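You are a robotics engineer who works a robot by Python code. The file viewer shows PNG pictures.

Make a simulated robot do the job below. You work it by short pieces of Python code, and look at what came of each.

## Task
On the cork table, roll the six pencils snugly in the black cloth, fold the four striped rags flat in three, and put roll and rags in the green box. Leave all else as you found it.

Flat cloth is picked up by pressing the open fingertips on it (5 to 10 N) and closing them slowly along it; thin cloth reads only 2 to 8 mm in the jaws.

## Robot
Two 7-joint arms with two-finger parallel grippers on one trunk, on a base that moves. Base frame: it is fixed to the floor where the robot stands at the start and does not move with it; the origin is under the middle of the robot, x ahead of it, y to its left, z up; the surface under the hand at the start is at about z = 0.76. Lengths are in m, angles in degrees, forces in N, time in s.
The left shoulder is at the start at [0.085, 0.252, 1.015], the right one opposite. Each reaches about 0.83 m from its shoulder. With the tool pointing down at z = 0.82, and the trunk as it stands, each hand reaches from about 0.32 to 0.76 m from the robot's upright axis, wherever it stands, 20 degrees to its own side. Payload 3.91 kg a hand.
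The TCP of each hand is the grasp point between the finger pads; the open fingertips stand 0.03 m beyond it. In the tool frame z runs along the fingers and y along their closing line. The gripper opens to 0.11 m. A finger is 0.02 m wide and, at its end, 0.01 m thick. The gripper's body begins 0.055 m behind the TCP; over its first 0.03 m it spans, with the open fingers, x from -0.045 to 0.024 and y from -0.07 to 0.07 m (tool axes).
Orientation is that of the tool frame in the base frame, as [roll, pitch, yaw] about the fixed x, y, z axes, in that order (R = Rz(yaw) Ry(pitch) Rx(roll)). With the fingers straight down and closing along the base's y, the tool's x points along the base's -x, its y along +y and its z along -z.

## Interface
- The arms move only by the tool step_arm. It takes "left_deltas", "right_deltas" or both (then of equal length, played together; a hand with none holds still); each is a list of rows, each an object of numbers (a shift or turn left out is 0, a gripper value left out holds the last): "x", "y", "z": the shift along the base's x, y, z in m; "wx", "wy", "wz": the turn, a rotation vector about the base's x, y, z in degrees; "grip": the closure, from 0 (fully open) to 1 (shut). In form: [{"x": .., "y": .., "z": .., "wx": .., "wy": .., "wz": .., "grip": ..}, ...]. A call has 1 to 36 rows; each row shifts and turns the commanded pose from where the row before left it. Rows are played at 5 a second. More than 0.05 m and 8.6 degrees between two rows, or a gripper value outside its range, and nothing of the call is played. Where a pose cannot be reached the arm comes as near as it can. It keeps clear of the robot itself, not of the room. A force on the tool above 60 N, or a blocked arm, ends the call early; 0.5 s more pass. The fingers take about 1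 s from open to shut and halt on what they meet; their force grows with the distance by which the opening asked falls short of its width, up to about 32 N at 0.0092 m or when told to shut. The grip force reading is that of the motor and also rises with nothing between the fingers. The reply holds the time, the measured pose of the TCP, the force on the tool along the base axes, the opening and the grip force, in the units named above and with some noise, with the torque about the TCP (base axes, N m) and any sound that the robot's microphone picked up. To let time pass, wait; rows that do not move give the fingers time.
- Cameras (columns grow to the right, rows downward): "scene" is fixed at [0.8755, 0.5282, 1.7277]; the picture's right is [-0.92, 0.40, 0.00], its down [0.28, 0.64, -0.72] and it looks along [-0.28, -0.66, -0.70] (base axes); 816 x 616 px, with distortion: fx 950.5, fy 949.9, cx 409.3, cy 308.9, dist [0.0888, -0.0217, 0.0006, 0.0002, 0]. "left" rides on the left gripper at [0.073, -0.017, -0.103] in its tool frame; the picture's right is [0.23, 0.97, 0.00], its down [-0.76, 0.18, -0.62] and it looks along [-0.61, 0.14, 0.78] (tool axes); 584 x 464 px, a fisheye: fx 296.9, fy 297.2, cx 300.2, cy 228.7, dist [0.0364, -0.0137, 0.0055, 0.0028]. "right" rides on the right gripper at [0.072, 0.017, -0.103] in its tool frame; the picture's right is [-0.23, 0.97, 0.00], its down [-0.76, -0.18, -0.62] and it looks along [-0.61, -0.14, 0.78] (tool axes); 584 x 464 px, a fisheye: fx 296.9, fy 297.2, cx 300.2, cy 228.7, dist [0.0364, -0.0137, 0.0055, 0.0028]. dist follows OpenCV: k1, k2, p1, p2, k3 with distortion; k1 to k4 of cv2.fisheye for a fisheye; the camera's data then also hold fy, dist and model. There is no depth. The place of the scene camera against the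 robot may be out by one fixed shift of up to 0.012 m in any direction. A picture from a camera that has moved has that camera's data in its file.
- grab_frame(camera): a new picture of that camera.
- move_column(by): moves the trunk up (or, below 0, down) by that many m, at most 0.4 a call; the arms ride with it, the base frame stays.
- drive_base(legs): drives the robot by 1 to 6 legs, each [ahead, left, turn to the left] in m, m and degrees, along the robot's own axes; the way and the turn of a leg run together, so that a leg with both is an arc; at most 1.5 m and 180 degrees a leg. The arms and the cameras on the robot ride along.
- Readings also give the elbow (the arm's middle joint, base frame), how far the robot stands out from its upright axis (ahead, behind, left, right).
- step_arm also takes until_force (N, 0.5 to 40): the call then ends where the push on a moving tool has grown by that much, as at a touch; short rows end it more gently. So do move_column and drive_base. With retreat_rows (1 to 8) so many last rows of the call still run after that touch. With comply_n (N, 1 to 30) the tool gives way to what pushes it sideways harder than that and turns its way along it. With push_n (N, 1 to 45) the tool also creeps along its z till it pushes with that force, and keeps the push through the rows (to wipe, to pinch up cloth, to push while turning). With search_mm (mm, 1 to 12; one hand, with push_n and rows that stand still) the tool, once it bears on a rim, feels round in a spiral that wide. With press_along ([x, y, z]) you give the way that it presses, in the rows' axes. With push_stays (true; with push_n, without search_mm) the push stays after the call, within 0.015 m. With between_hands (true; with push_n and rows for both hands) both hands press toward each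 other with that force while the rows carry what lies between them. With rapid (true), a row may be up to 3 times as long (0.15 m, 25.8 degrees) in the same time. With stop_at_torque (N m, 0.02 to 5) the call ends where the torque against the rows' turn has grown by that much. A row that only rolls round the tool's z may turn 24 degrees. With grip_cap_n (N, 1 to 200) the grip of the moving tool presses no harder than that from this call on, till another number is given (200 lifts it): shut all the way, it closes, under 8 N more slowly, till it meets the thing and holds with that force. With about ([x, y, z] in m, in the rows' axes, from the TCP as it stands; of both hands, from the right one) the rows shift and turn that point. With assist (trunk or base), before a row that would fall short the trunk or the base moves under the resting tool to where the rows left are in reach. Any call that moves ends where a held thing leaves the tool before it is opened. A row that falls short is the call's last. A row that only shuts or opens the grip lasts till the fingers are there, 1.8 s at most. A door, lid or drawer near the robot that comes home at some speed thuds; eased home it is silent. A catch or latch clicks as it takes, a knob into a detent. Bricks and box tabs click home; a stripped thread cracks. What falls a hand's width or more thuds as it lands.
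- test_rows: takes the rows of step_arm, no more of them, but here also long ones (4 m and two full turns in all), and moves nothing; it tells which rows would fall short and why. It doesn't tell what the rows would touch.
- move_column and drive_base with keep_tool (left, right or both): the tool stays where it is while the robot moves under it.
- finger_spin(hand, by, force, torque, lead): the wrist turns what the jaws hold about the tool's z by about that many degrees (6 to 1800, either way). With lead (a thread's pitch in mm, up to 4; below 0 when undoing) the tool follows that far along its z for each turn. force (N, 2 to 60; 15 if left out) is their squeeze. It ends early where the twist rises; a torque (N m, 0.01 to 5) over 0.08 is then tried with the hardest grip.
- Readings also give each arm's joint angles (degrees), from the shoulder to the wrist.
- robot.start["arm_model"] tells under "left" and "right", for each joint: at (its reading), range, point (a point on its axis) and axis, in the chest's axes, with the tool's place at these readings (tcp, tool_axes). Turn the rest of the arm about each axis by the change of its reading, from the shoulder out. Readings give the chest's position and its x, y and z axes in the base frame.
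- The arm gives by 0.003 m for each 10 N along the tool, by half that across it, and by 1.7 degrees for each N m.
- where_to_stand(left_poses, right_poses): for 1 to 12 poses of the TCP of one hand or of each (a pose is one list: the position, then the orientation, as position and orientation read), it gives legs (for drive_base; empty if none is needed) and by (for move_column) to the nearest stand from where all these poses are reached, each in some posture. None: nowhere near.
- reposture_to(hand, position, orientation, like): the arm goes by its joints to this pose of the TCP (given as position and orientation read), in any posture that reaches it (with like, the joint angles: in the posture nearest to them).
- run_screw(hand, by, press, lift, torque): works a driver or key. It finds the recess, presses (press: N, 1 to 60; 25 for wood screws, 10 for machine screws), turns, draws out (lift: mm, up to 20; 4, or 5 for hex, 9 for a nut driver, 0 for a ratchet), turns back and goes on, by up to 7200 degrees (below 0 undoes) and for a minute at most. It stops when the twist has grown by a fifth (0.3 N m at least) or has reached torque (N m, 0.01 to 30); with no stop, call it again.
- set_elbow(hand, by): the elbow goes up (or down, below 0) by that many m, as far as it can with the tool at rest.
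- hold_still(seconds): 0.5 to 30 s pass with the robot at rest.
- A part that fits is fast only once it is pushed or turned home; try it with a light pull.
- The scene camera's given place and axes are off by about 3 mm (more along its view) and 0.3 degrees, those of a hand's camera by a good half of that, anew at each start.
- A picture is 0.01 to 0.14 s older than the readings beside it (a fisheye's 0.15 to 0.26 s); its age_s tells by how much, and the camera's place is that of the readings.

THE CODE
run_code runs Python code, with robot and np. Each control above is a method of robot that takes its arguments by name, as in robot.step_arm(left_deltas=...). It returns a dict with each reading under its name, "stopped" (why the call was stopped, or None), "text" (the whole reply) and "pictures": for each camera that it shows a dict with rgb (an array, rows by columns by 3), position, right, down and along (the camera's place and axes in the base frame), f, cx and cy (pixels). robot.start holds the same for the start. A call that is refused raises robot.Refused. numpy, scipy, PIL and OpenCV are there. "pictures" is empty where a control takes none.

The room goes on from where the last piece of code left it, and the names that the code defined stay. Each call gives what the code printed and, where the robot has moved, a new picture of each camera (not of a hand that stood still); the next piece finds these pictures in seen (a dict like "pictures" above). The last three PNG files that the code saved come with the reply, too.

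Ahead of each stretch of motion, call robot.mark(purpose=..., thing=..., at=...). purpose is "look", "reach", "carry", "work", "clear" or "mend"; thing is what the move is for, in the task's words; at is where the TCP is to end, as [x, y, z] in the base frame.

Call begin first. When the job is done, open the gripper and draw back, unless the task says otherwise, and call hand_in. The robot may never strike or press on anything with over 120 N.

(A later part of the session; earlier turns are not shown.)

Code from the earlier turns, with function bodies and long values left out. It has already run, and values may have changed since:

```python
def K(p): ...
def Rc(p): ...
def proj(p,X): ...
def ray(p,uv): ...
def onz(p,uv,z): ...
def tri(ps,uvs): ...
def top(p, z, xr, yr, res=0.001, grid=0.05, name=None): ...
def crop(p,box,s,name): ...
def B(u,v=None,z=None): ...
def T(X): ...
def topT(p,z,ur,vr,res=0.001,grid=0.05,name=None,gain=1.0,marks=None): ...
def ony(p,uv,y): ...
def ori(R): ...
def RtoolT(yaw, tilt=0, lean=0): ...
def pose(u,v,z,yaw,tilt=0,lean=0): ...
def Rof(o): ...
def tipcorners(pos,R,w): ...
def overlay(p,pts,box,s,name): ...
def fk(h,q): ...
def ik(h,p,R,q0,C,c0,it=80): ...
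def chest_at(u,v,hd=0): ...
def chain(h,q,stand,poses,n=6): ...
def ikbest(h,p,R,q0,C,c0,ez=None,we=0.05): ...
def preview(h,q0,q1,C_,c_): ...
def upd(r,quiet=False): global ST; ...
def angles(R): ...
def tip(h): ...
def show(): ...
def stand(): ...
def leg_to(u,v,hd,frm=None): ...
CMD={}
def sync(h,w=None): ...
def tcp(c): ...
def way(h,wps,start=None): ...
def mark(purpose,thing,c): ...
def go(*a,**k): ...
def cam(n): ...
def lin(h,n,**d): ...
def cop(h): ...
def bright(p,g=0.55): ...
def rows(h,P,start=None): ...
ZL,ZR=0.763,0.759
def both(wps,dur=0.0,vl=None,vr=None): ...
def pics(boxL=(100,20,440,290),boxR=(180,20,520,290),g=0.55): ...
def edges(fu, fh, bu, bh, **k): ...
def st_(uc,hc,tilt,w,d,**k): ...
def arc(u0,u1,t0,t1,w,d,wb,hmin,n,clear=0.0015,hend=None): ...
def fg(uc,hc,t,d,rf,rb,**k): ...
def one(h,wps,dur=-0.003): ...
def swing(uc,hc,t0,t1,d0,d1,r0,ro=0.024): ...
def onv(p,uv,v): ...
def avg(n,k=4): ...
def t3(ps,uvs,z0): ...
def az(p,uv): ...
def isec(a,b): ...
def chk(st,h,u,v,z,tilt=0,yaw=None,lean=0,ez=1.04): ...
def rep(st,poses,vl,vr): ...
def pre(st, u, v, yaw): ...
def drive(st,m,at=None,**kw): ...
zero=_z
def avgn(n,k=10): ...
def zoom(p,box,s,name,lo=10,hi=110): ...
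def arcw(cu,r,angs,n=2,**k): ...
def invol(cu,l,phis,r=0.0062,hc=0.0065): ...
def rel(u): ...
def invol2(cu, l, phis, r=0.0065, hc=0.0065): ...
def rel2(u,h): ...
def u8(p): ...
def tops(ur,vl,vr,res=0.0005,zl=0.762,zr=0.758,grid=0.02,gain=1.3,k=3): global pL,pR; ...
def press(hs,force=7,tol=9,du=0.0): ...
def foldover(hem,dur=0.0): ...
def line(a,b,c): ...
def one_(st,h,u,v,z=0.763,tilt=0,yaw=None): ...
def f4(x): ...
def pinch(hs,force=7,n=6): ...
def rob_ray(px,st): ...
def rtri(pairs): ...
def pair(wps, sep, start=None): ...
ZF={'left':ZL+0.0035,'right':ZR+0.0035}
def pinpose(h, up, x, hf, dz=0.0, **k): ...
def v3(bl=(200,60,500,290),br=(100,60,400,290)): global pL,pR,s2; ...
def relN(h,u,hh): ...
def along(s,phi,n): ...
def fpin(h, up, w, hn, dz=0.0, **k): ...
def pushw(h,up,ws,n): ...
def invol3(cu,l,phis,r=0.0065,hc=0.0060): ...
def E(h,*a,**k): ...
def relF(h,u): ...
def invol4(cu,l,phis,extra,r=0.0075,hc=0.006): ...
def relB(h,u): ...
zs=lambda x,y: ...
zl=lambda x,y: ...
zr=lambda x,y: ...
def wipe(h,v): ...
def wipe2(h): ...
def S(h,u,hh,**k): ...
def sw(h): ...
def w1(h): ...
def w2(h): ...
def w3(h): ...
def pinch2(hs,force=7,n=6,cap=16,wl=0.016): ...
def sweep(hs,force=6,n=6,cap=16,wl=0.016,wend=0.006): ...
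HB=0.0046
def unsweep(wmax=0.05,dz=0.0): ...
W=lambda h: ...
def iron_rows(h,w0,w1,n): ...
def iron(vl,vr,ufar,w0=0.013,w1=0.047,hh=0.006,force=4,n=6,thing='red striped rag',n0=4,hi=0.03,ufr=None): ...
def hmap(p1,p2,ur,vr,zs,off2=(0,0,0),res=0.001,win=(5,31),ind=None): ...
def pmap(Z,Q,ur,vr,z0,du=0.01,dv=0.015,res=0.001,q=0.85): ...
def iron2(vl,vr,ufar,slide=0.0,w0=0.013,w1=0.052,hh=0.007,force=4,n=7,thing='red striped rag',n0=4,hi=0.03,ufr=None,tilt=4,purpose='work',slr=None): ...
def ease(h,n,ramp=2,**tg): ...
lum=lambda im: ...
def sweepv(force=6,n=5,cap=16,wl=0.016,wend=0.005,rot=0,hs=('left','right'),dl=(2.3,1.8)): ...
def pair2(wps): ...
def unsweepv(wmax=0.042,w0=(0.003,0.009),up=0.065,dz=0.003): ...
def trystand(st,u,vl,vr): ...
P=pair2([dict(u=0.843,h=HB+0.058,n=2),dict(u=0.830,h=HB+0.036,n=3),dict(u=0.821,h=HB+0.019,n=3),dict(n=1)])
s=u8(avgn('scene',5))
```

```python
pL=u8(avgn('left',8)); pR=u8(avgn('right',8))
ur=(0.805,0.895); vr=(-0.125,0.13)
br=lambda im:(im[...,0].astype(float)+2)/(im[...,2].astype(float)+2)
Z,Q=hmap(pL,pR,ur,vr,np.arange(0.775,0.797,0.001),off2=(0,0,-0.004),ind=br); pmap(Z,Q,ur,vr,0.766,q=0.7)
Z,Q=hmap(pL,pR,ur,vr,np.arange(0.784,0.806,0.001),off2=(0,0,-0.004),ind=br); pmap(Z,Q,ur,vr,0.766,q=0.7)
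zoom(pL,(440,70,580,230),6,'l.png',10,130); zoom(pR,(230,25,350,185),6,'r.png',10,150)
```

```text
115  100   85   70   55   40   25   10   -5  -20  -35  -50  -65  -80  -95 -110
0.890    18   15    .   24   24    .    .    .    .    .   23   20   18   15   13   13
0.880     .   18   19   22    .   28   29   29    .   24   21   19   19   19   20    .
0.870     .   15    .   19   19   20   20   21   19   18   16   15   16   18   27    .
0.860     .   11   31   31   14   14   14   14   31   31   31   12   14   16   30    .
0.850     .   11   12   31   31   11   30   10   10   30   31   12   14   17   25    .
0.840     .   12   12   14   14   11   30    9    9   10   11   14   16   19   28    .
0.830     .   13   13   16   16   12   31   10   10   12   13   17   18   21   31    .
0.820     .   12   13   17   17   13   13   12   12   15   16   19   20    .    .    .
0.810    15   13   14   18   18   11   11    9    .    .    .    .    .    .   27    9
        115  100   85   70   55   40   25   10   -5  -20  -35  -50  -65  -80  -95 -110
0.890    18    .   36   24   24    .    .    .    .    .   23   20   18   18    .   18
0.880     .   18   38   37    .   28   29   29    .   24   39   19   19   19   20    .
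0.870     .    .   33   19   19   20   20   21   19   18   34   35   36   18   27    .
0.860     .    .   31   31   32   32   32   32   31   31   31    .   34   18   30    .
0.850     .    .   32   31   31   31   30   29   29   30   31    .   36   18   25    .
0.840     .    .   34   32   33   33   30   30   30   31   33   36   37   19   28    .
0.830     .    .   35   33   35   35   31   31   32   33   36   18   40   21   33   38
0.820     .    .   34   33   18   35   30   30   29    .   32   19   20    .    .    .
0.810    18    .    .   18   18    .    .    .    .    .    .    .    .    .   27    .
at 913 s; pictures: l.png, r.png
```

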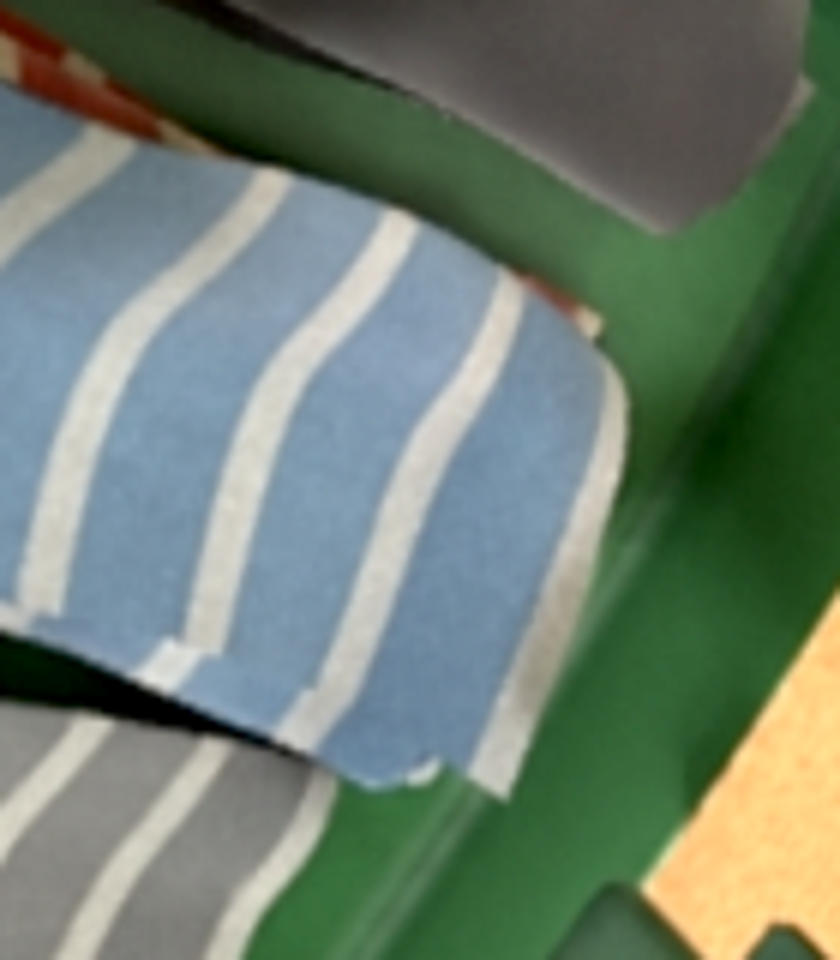

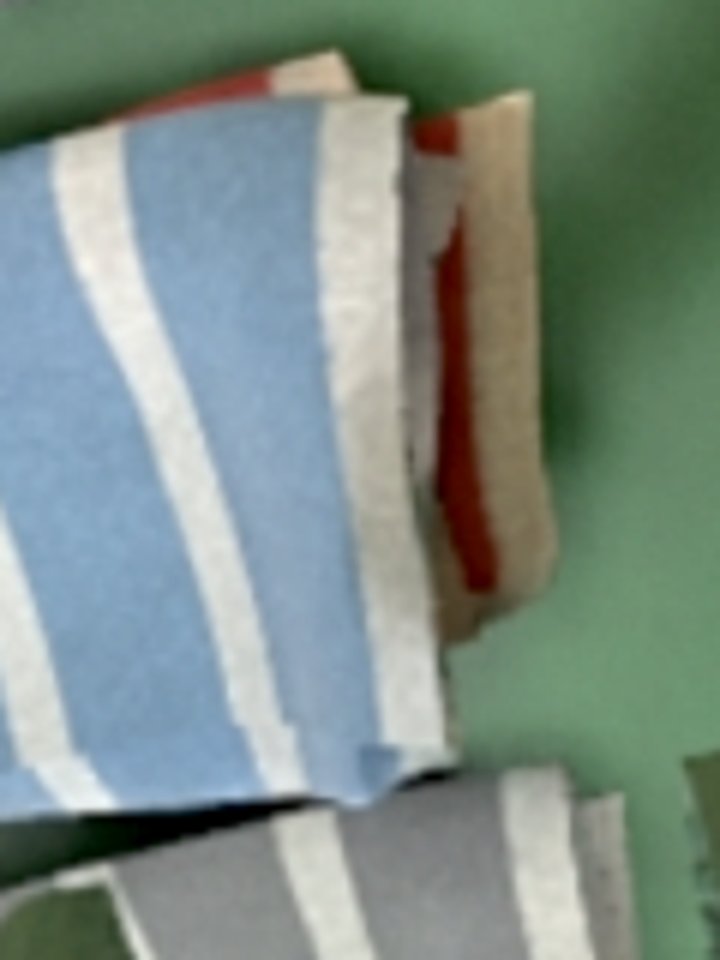

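```python
def ironv(h,u,vin,w0=0.013,w1=0.055,hh=0.009,force=5,n=7,lean=2.5,thing='blue striped rag',hi=0.04):
    sg=1 if h=='left' else -1; K='L' if h=='left' else 'R'
    v0=vin+sg*w0/2
    go(**{K:[dict(u=u,v=v0,z=ZF[h]+hi,lean=sg*lean,tilt=0,w=w0,n=4),dict(z=ZF[h]+hh,n=3)]},m=('reach',thing),quiet=True)
    c=CMD[h].copy(); c[2]-=0.001; rows_=[c.copy() for i in range(5)]
    for w in np.r_[np.linspace(w0,w1,n+1)[1:],w1]: rows_.append(np.r_[c[0],c[1]+sg*(w-w0)/2,c[2]+(w-w0)/2*np.sin(np.radians(lean)),c[3:6],w])
    r=go(**{K:np.array(rows_)},push_n=force,m=('work',thing)); CMD[h][6]=w1
    return r
r=ironv('right',0.820,-0.056); pics(boxL=(200,0,584,290),boxR=(0,0,384,290))
```

```text
['stops so far: 1']
   ['stops so far: 1']
 t=918.1 right tip [ 0.8198 -0.0815  0.7684] err [0. 0. 0.] ang [-0.1 -0.1 -2.5] w 0.0538 gf 0.1 F [0.1 1.7 4.7] q [ 119   10  -87   76   83  -93 -107]
at 918 s; pictures: scene, right, hands.png
```

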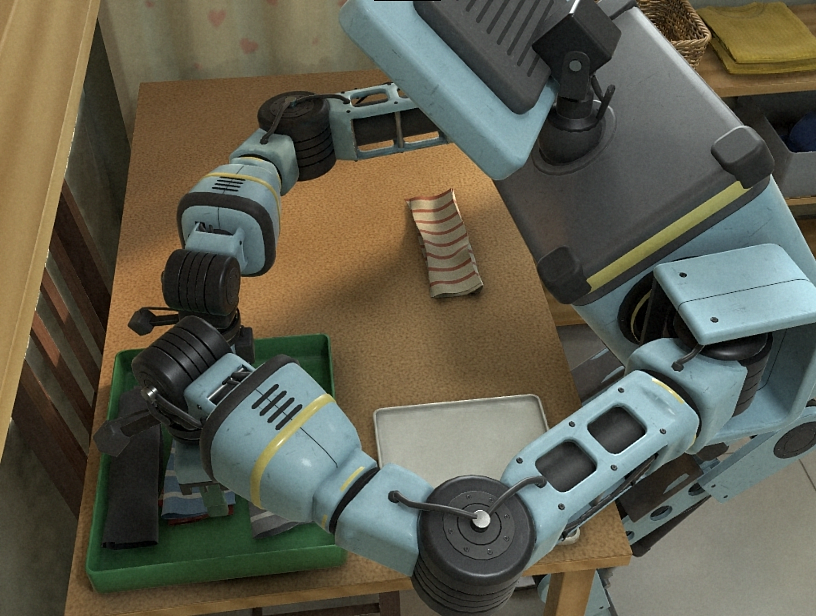

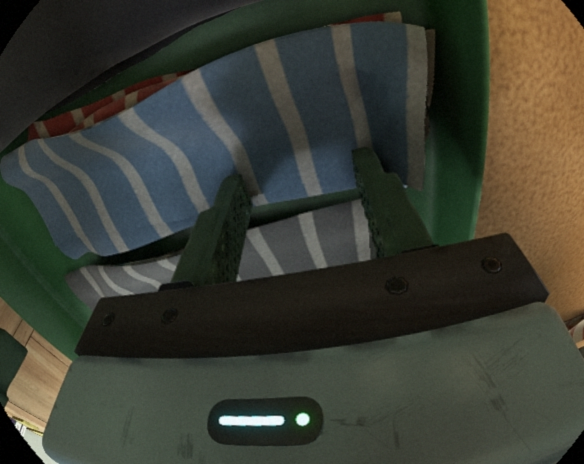

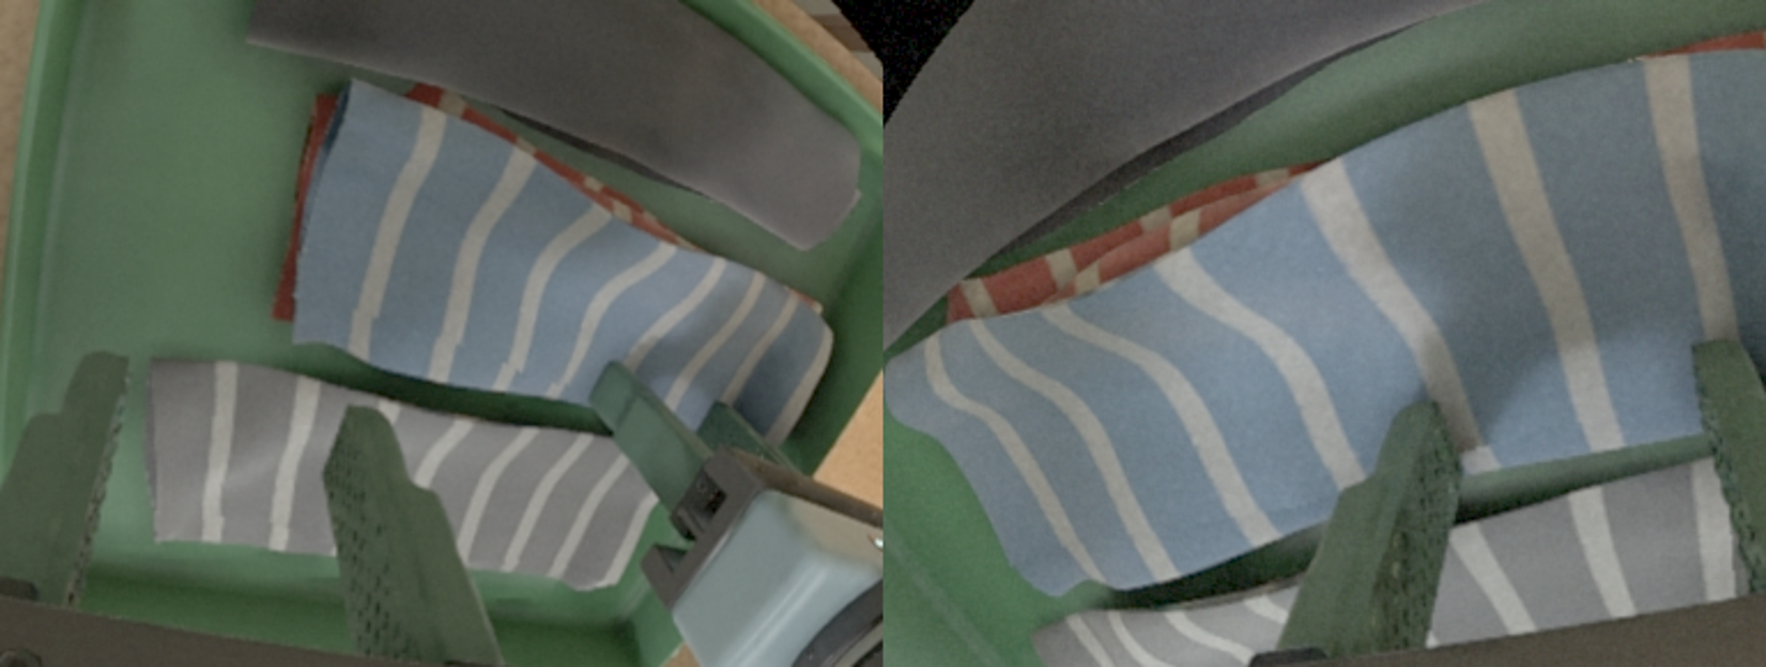

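```python
CMD['right'][2]-=0.0014
Lw=[dict(u=0.838,v=0.069,z=ZF['left']+0.04,lean=-1.5,tilt=0,w=0.013,n=4),dict(z=ZF['left']+0.009,n=3)]; Rw=[dict(n=4),dict(dz=0.0012,n=3)]
go(L=Lw,R=Rw,test=True)
r=go(L=Lw,R=Rw,m=('mend','blue striped rag'))
c=CMD['left'].copy(); c[2]-=0.001
P=[c.copy() for i in range(5)]+[np.r_[c[0],c[1]+d,c[2:]] for d in (0.003,0.008,0.013,0.018,0.023,0.027,0.027)]
r=go(L=np.array(P),push_n=7); show(); pics(boxL=(200,0,584,290),boxR=(0,0,484,290))
```

```text
every row is in reach
   ['stops so far: 1']
 t=920.2 left tip [0.8378 0.0701 0.776 ] err [-0.2  1.1  0. ] ang [-0.  -0.1 -1.5] w 0.0125 gf 0.0 F [-0.  -0.9 -0.2] q [ 118   24  -83   78   84  -92 -133]
 t=920.2 right tip [ 0.8198 -0.0821  0.7688] err [-0.  -0.6  0.6] ang [-0.1  0.  -2.6] w 0.0541 gf 0.1 F [0.1 1.5 3.4] q [ 119   10  -87   76   83  -93 -107]
   ['stops so far: 1']
 t=922.8 left tip [0.8379 0.0947 0.7715] err [0. 0. 0.] ang [-0.1 -0.3 -2. ] w 0.0133 gf 2.9 F [-0.1 -5.5  6.1] q [ 117   27  -82   79   84  -91 -136]
 t=922.8 left tip [0.8379 0.0947 0.7715] ang [-0.1 -0.3 -2. ] w 0.0133 gf 2.9 F [-0.1 -5.5  6.1] q [ 117   27  -82   79   84  -91 -136] el [0.6  0.3  0.98]
 t=922.8 right tip [ 0.8193 -0.0809  0.769 ] ang [ 0.   0.  -2.4] w 0.0541 gf 0.0 F [0.6 4.3 2.7] q [ 119   10  -87   76   83  -93 -107] el [ 0.7  -0.36  0.99]
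at 923 s; pictures: scene, left, hands.png
```

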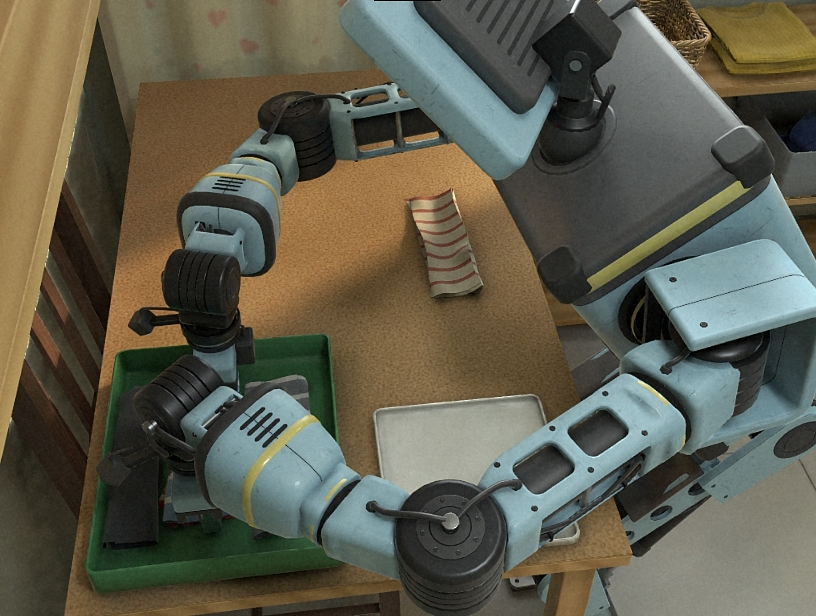

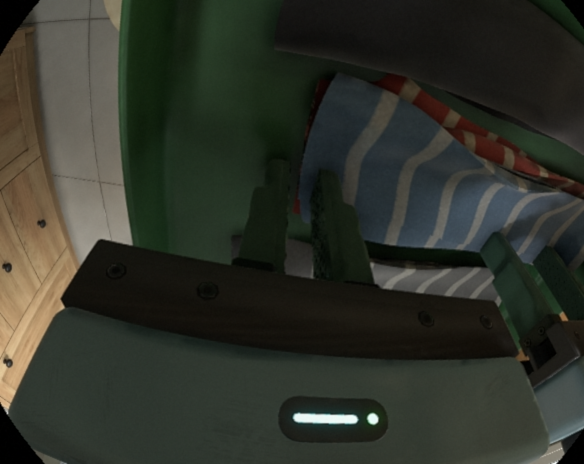

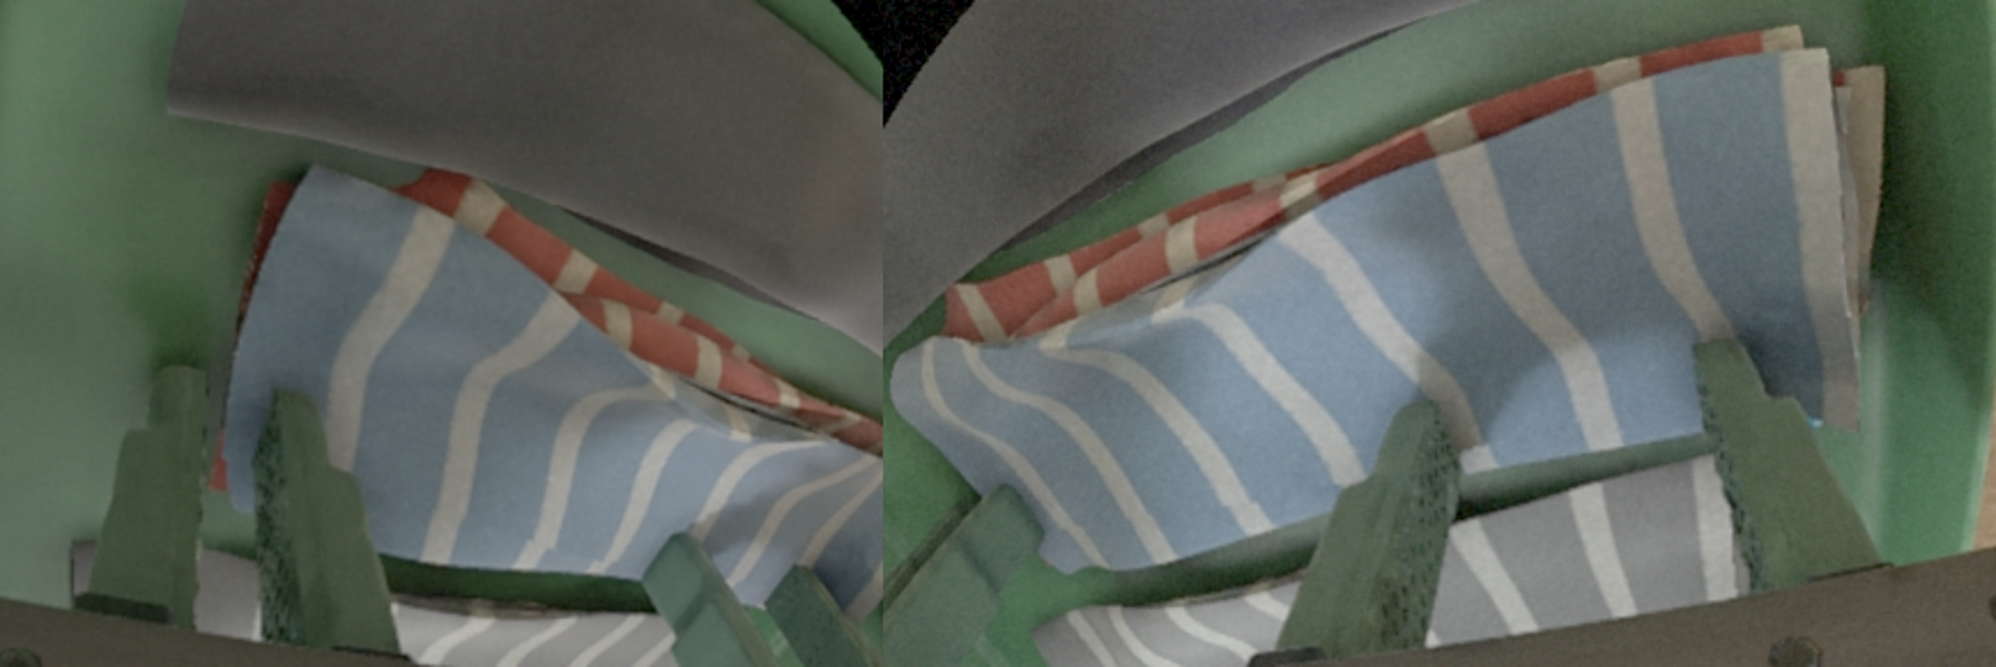

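```python
r=go(R=[dict(dz=0.012,n=2),dict(dz=0.06,v=-0.105,lean=3,w=0.042,n=4)],m=('clear','blue striped rag'),quiet=True)
CMD['left'][6]=0.013; c=CMD['left'].copy(); c[2]-=0.0012
P=[c.copy() for i in range(2)]+[np.r_[c[0],c[1]+d,c[2:]] for d in (0.003,0.008,0.013,0.018,0.022,0.022)]
r=go(L=np.array(P),push_n=4,m=('mend','blue striped rag'))
r=go(L=[dict(dz=0.015,n=2),dict(u=0.82,v=0.11,z=ZF['left']+0.078,lean=-3.2,w=0.042,n=4),dict(n=1)],m=('clear','blue striped rag'))
tops((0.76,0.92),(-0.02,0.16),(-0.17,0.02),res=0.0003,zl=0.784,zr=0.780,gain=2.2)
s=u8(avgn('scene',5)); zoom(s,(90,380,290,590),5,'s.png',5,170); pics(boxL=(200,0,584,290),boxR=(0,0,384,290))
```

```text
['stops so far: 1']
   ['stops so far: 1']
 t=926.6 left tip [0.8383 0.118  0.772 ] err [0. 0. 0.] ang [-0.  -0.3 -1.7] w 0.0127 gf 0.3 F [-0.3 -2.7  3.7] q [ 117   30  -82   79   83  -92 -138]
   ['stops so far: 1']
 t=928.3 left tip [0.8197 0.1112 0.8425] err [-0.3  1.2 -2.5] ang [-0.  -0.1 -2.8] w 0.0416 gf 0.1 F [-0.2 -1.2 -0.6] q [ 122   32  -77   85   88  -99 -134]
at 928 s; pictures: scene, right, left, top.png, s.png, hands.png
```

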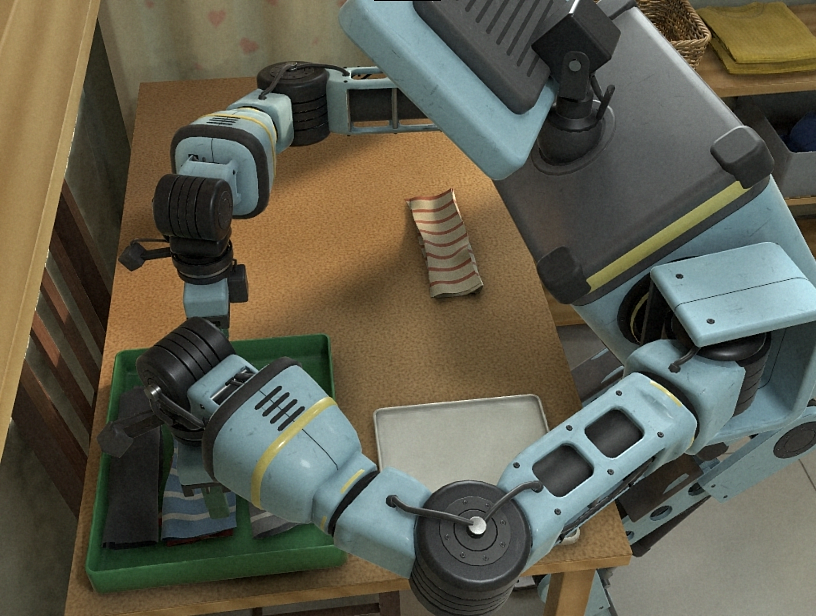

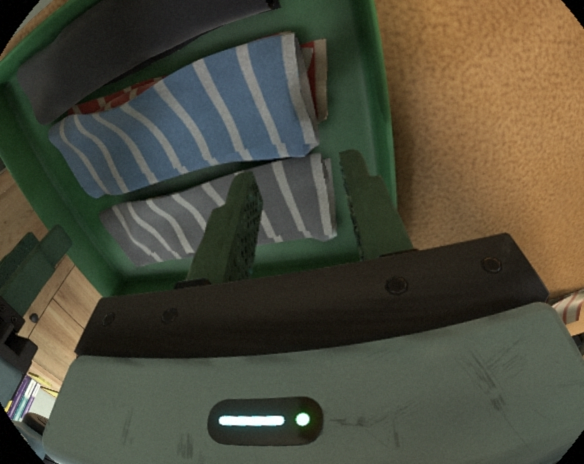

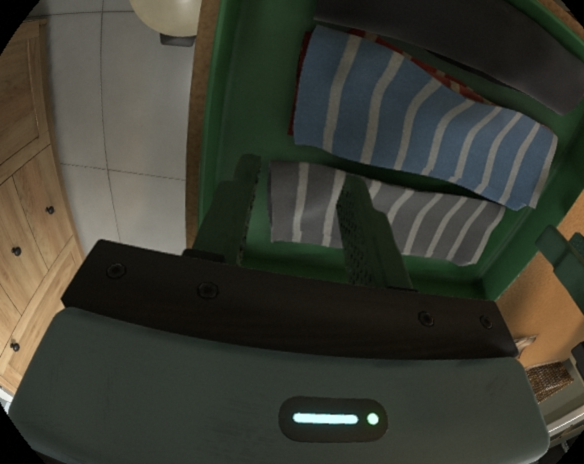

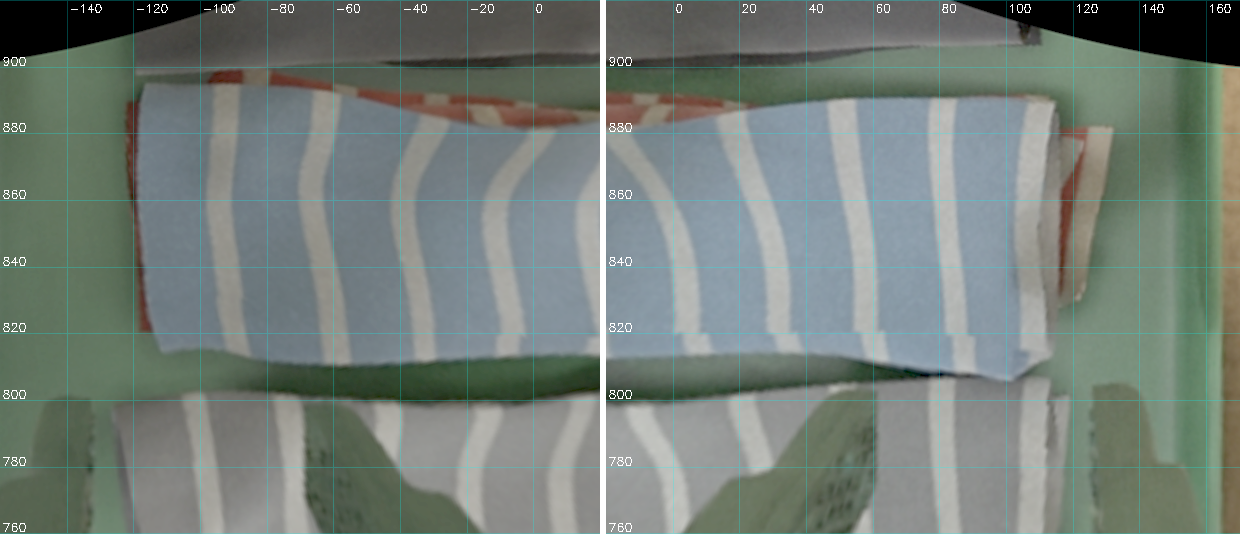

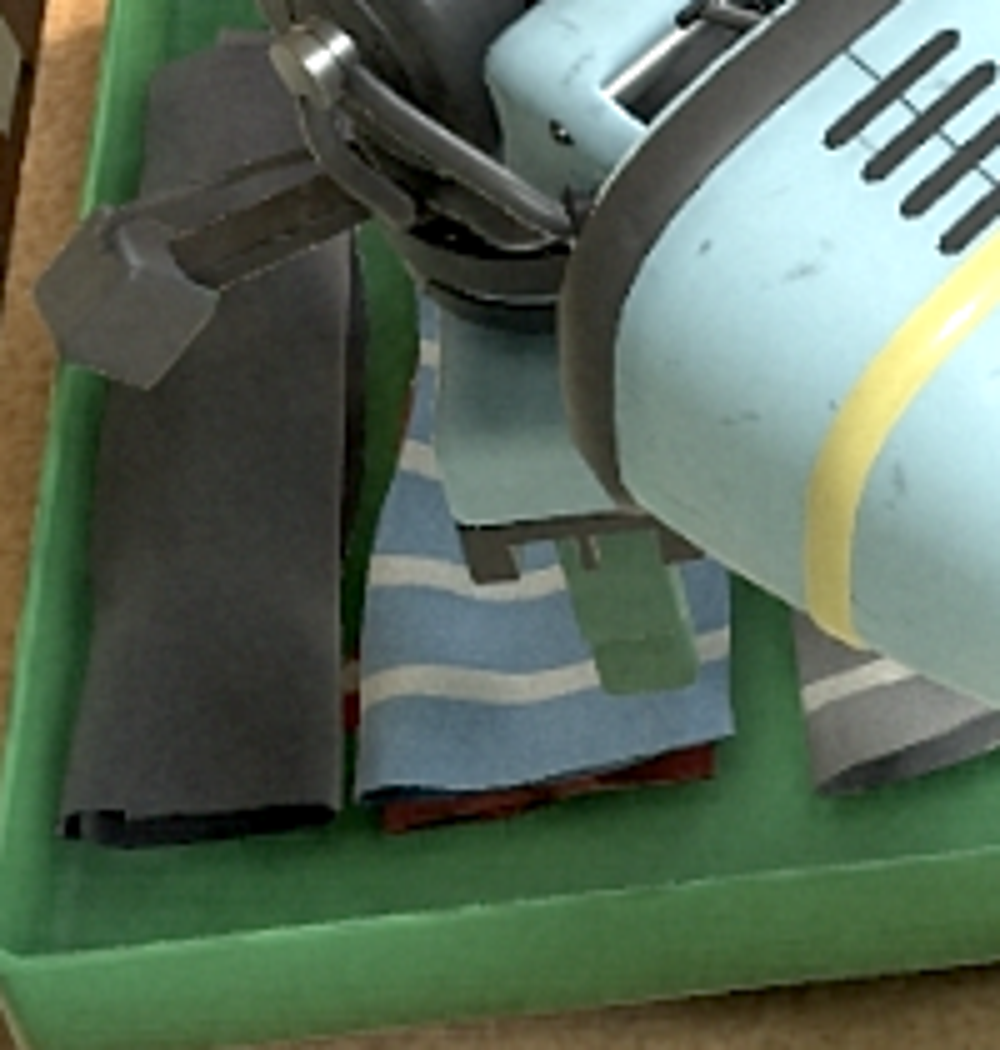

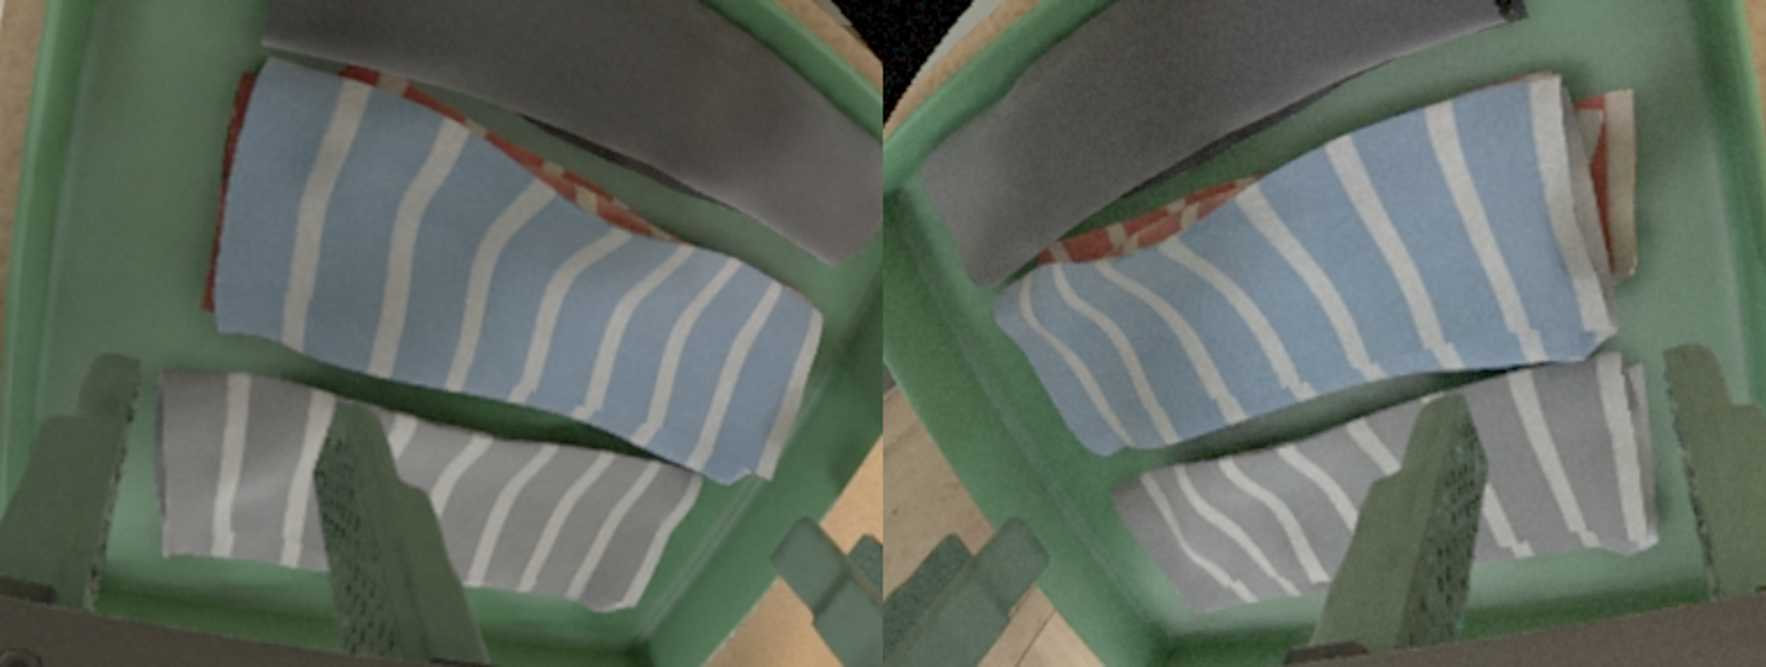

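```python
pL=u8(avgn('left',8)); pR=u8(avgn('right',8))
ur=(0.805,0.895); vr=(-0.13,0.13)
Z,Q=hmap(pL,pR,ur,vr,np.arange(0.773,0.7935,0.001),off2=(0,0,-0.004),ind=br); pmap(Z,Q,ur,vr,0.766,q=0.7)
stCream=(0.07,-0.23,-8)
drive(stCream,('reach','cream striped rag'),at=(0.463,-0.265,ZL+0.08))
PL=ease('left',9,u=0.463,v=-0.265,yaw=0,z=ZL+0.065,tilt=0,lean=-3.2,w=0.042); PR=ease('right',9,u=0.463,v=-0.482,yaw=0,z=ZR+0.065,tilt=0,lean=3.0,w=0.042)
go(L=PL,R=PR,test=True); show()
```

```text
115  100   85   70   55   40   25   10   -5  -20  -35  -50  -65  -80  -95 -110
0.890     .   15    .   11   25    .    .    .    7    .   23   20   18   16    .   11
0.880     .   18   19   22    .   27    .    .    .   24    .   17   16   16   18   11
0.870     .   15   16   15    .   18    .   21   20   18    .   13   14   15    .   12
0.860     .   11   11   11   11   12   12   13   12   12   11   10   12   14    .    .
0.850    11    9    9   10   10    9    9    9    9    9    9    9   11   15   27    .
0.840     .   10   10   13   13   10   10    8    8    8    8   10   11   16    .    .
0.830     .   10   10    .   15   11   11    9    9    9    9   13   13   17    .   27
0.820     .    .   10    .   16   12   11   10   10   11   11   15   15   18    .    .
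0.810     8   10   10   17   17    .   12    .    7    7    7    .   11   17    .   24
stopped None stand [ 0.077 -0.23  -7.9  ]
every row is in reach
 t=930.5 left tip [ 0.6822 -0.1447  0.8426] ang [-14.8   0.7  -3.2] w 0.0416 gf 0.1 F [-0.7 -1.3 -0.7] q [ 121   32  -77   84   88  -99 -134] el [0.51 0.11 1.01]
 t=930.5 right tip [ 0.6267 -0.3542  0.8403] ang [-15.   -0.8   2.9] w 0.0416 gf 0.0 F [0.3 0.3 0.5] q [ 123   17  -80   83   88  -96 -107] el [ 0.44 -0.61  1.01]
at 930 s; pictures: scene, right, left
```

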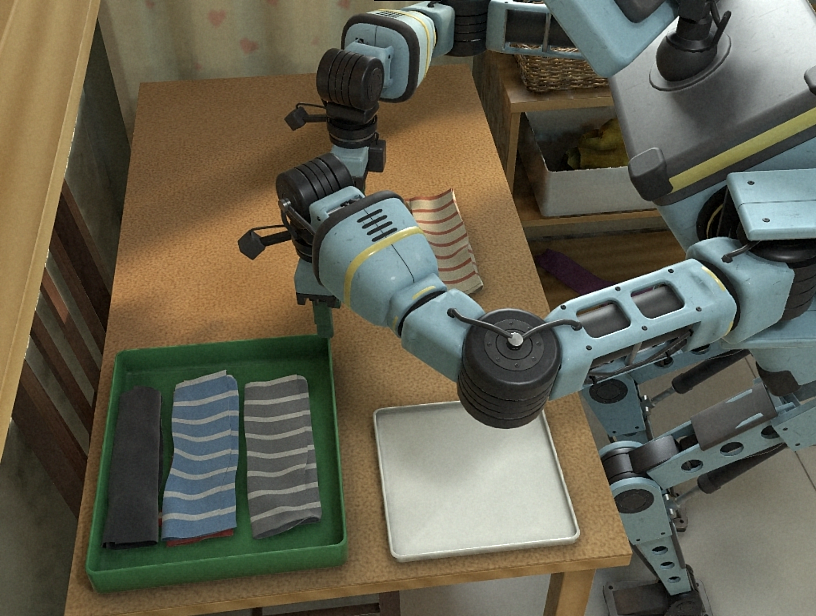

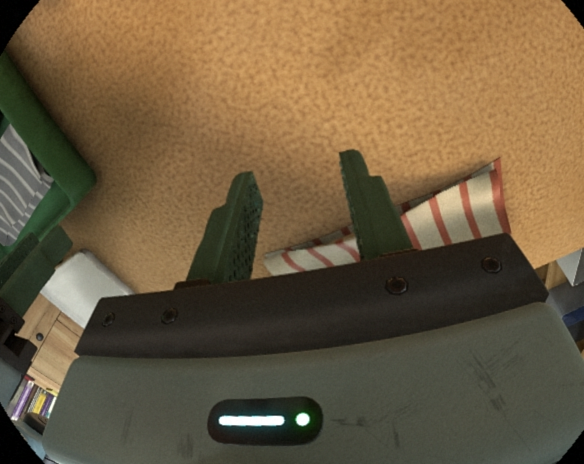

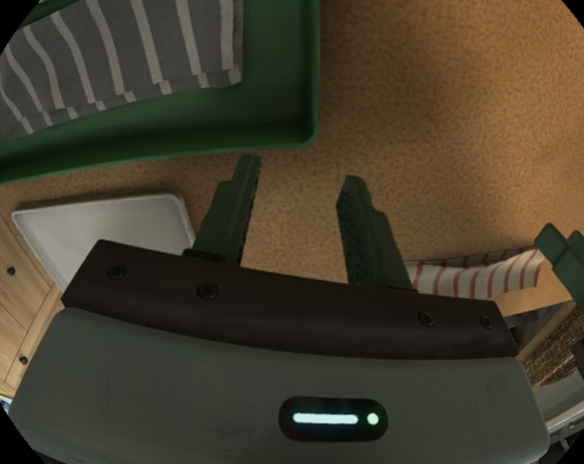

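```python
r=go(L=np.r_[PL,PL[-1:]],R=np.r_[PR,PR[-1:]],m=('reach','cream striped rag'),grip_cap_n=200); show()
tops((0.42,0.56),(-0.38,-0.22),(-0.53,-0.37),res=0.0003,zl=0.774,zr=0.770,gain=1.3,k=6)
zoom(pL,(260,25,390,185),6,'l.png',15,190); zoom(pR,(220,25,350,185),6,'r.png',15,220)
```

```text
['stops so far: 1']
 t=932.7 left tip [ 0.4624 -0.2652  0.8282] err [-0.6 -0.2  0.2] ang [-0.2 -0.2 -3.2] w 0.0416 gf 0.2 F [-0.3 -0.9 -0.4] q [119  19 -78 119  88 -98 -73]
 t=932.7 right tip [ 0.4621 -0.4818  0.8237] err [-0.9  0.2 -0.3] ang [-0.2 -0.3  3.2] w 0.0416 gf 0.0 F [0.4 0.3 0.4] q [ 117   51  -76  127   92  -96 -112]
 t=932.7 left tip [ 0.4624 -0.2652  0.8282] ang [-0.2 -0.2 -3.2] w 0.0416 gf 0.2 F [-0.3 -0.9 -0.4] q [119  19 -78 119  88 -98 -73] el [0.52 0.04 0.99]
 t=932.7 right tip [ 0.4621 -0.4818  0.8237] ang [-0.2 -0.3  3.2] w 0.0416 gf 0.0 F [0.4 0.3 0.4] q [ 117   51  -76  127   92  -96 -112] el [ 0.32 -0.76  0.99]
at 933 s; pictures: scene, right, left, top.png, l.png, r.png
```

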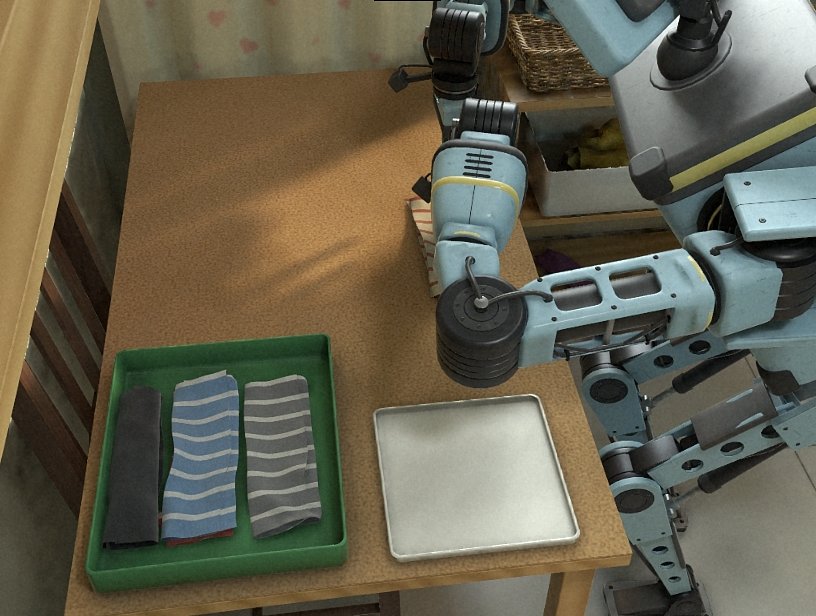

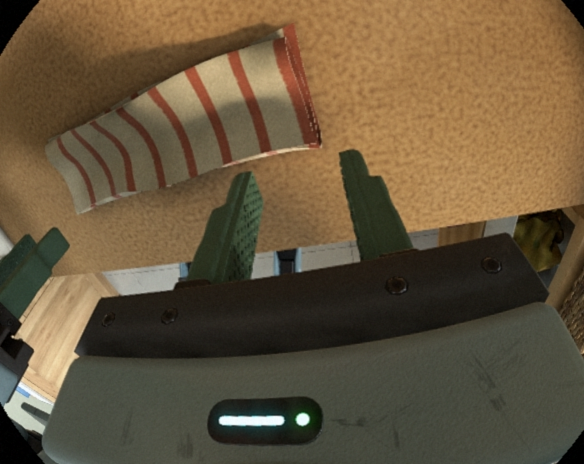

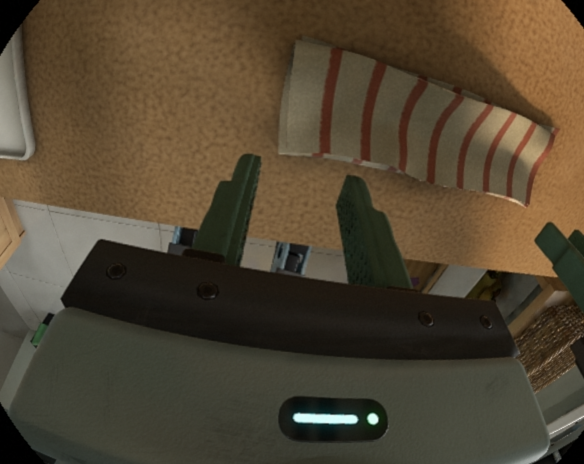

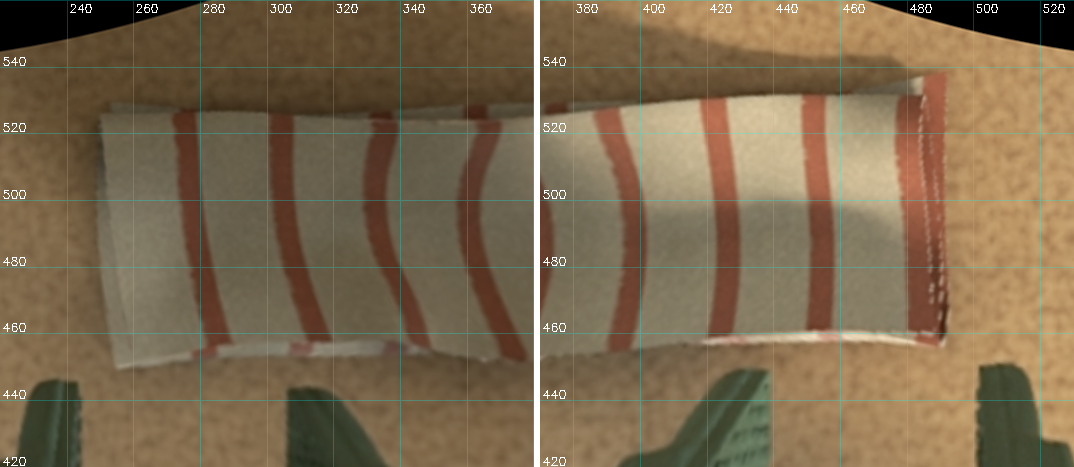

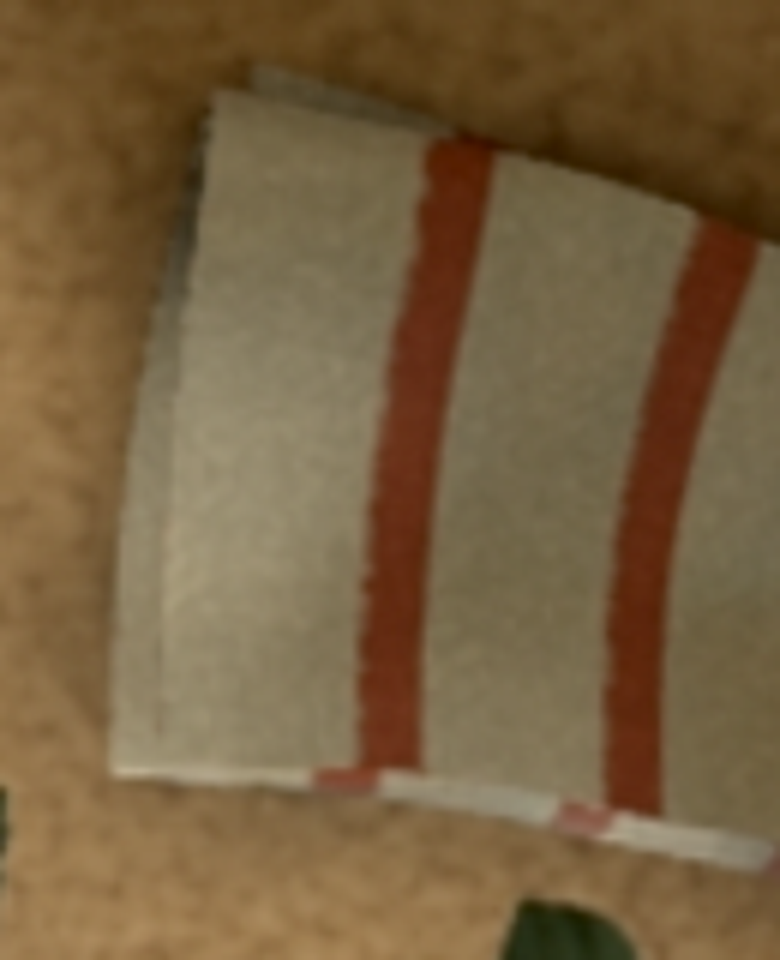

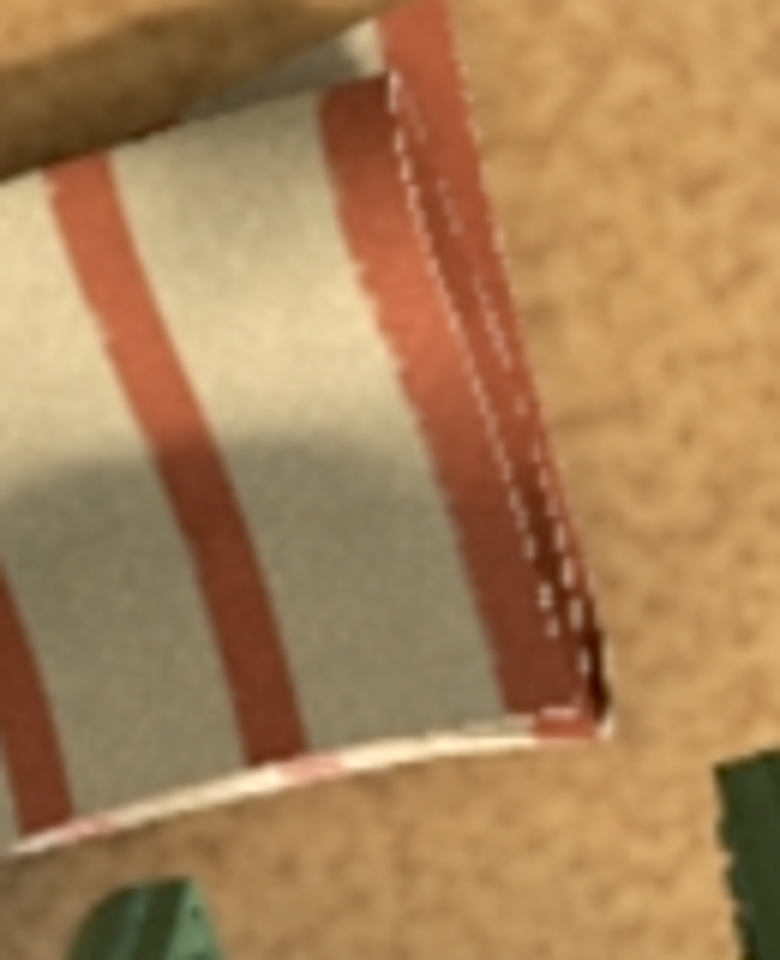

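```python
r=go(L=[dict(u=0.4635,v=-0.266,z=ZL+0.005,n=5),dict(n=1)],R=[dict(u=0.469,v=-0.478,z=ZR+0.005,n=5),dict(n=1)],m=('reach','cream striped rag'),quiet=True)
zero(); mark('work','cream striped rag',CMD['left'])
go(L=[dict(dz=-0.002,n=1),dict(n=5)],R=[dict(dz=-0.002,n=1),dict(n=5)],push_n=6,quiet=True)
print({h:cop(h) for h in ('left','right')}); show(); pics(boxL=(200,0,584,290),boxR=(0,0,384,290))
```

```text
['stops so far: 1']
   ['stops so far: 1']
{'left': array([ 20. , -16.2]), 'right': array([ -6.7, -21.7])}
 t=935.5 left tip [ 0.4629 -0.2664  0.7628] ang [-0.2 -0.3 -3.4] w 0.0416 gf 0.0 F [-0.6 -0.1  6.6] q [112  20 -84 119  79 -94 -75] el [0.52 0.05 0.95]
 t=935.5 right tip [ 0.4687 -0.4781  0.7599] ang [-0.2 -0.3  3.1] w 0.0416 gf 0.0 F [ 0.6 -0.   5.5] q [ 110   50  -80  125   82  -91 -114] el [ 0.32 -0.76  0.96]
at 936 s; pictures: scene, right, left, hands.png
```

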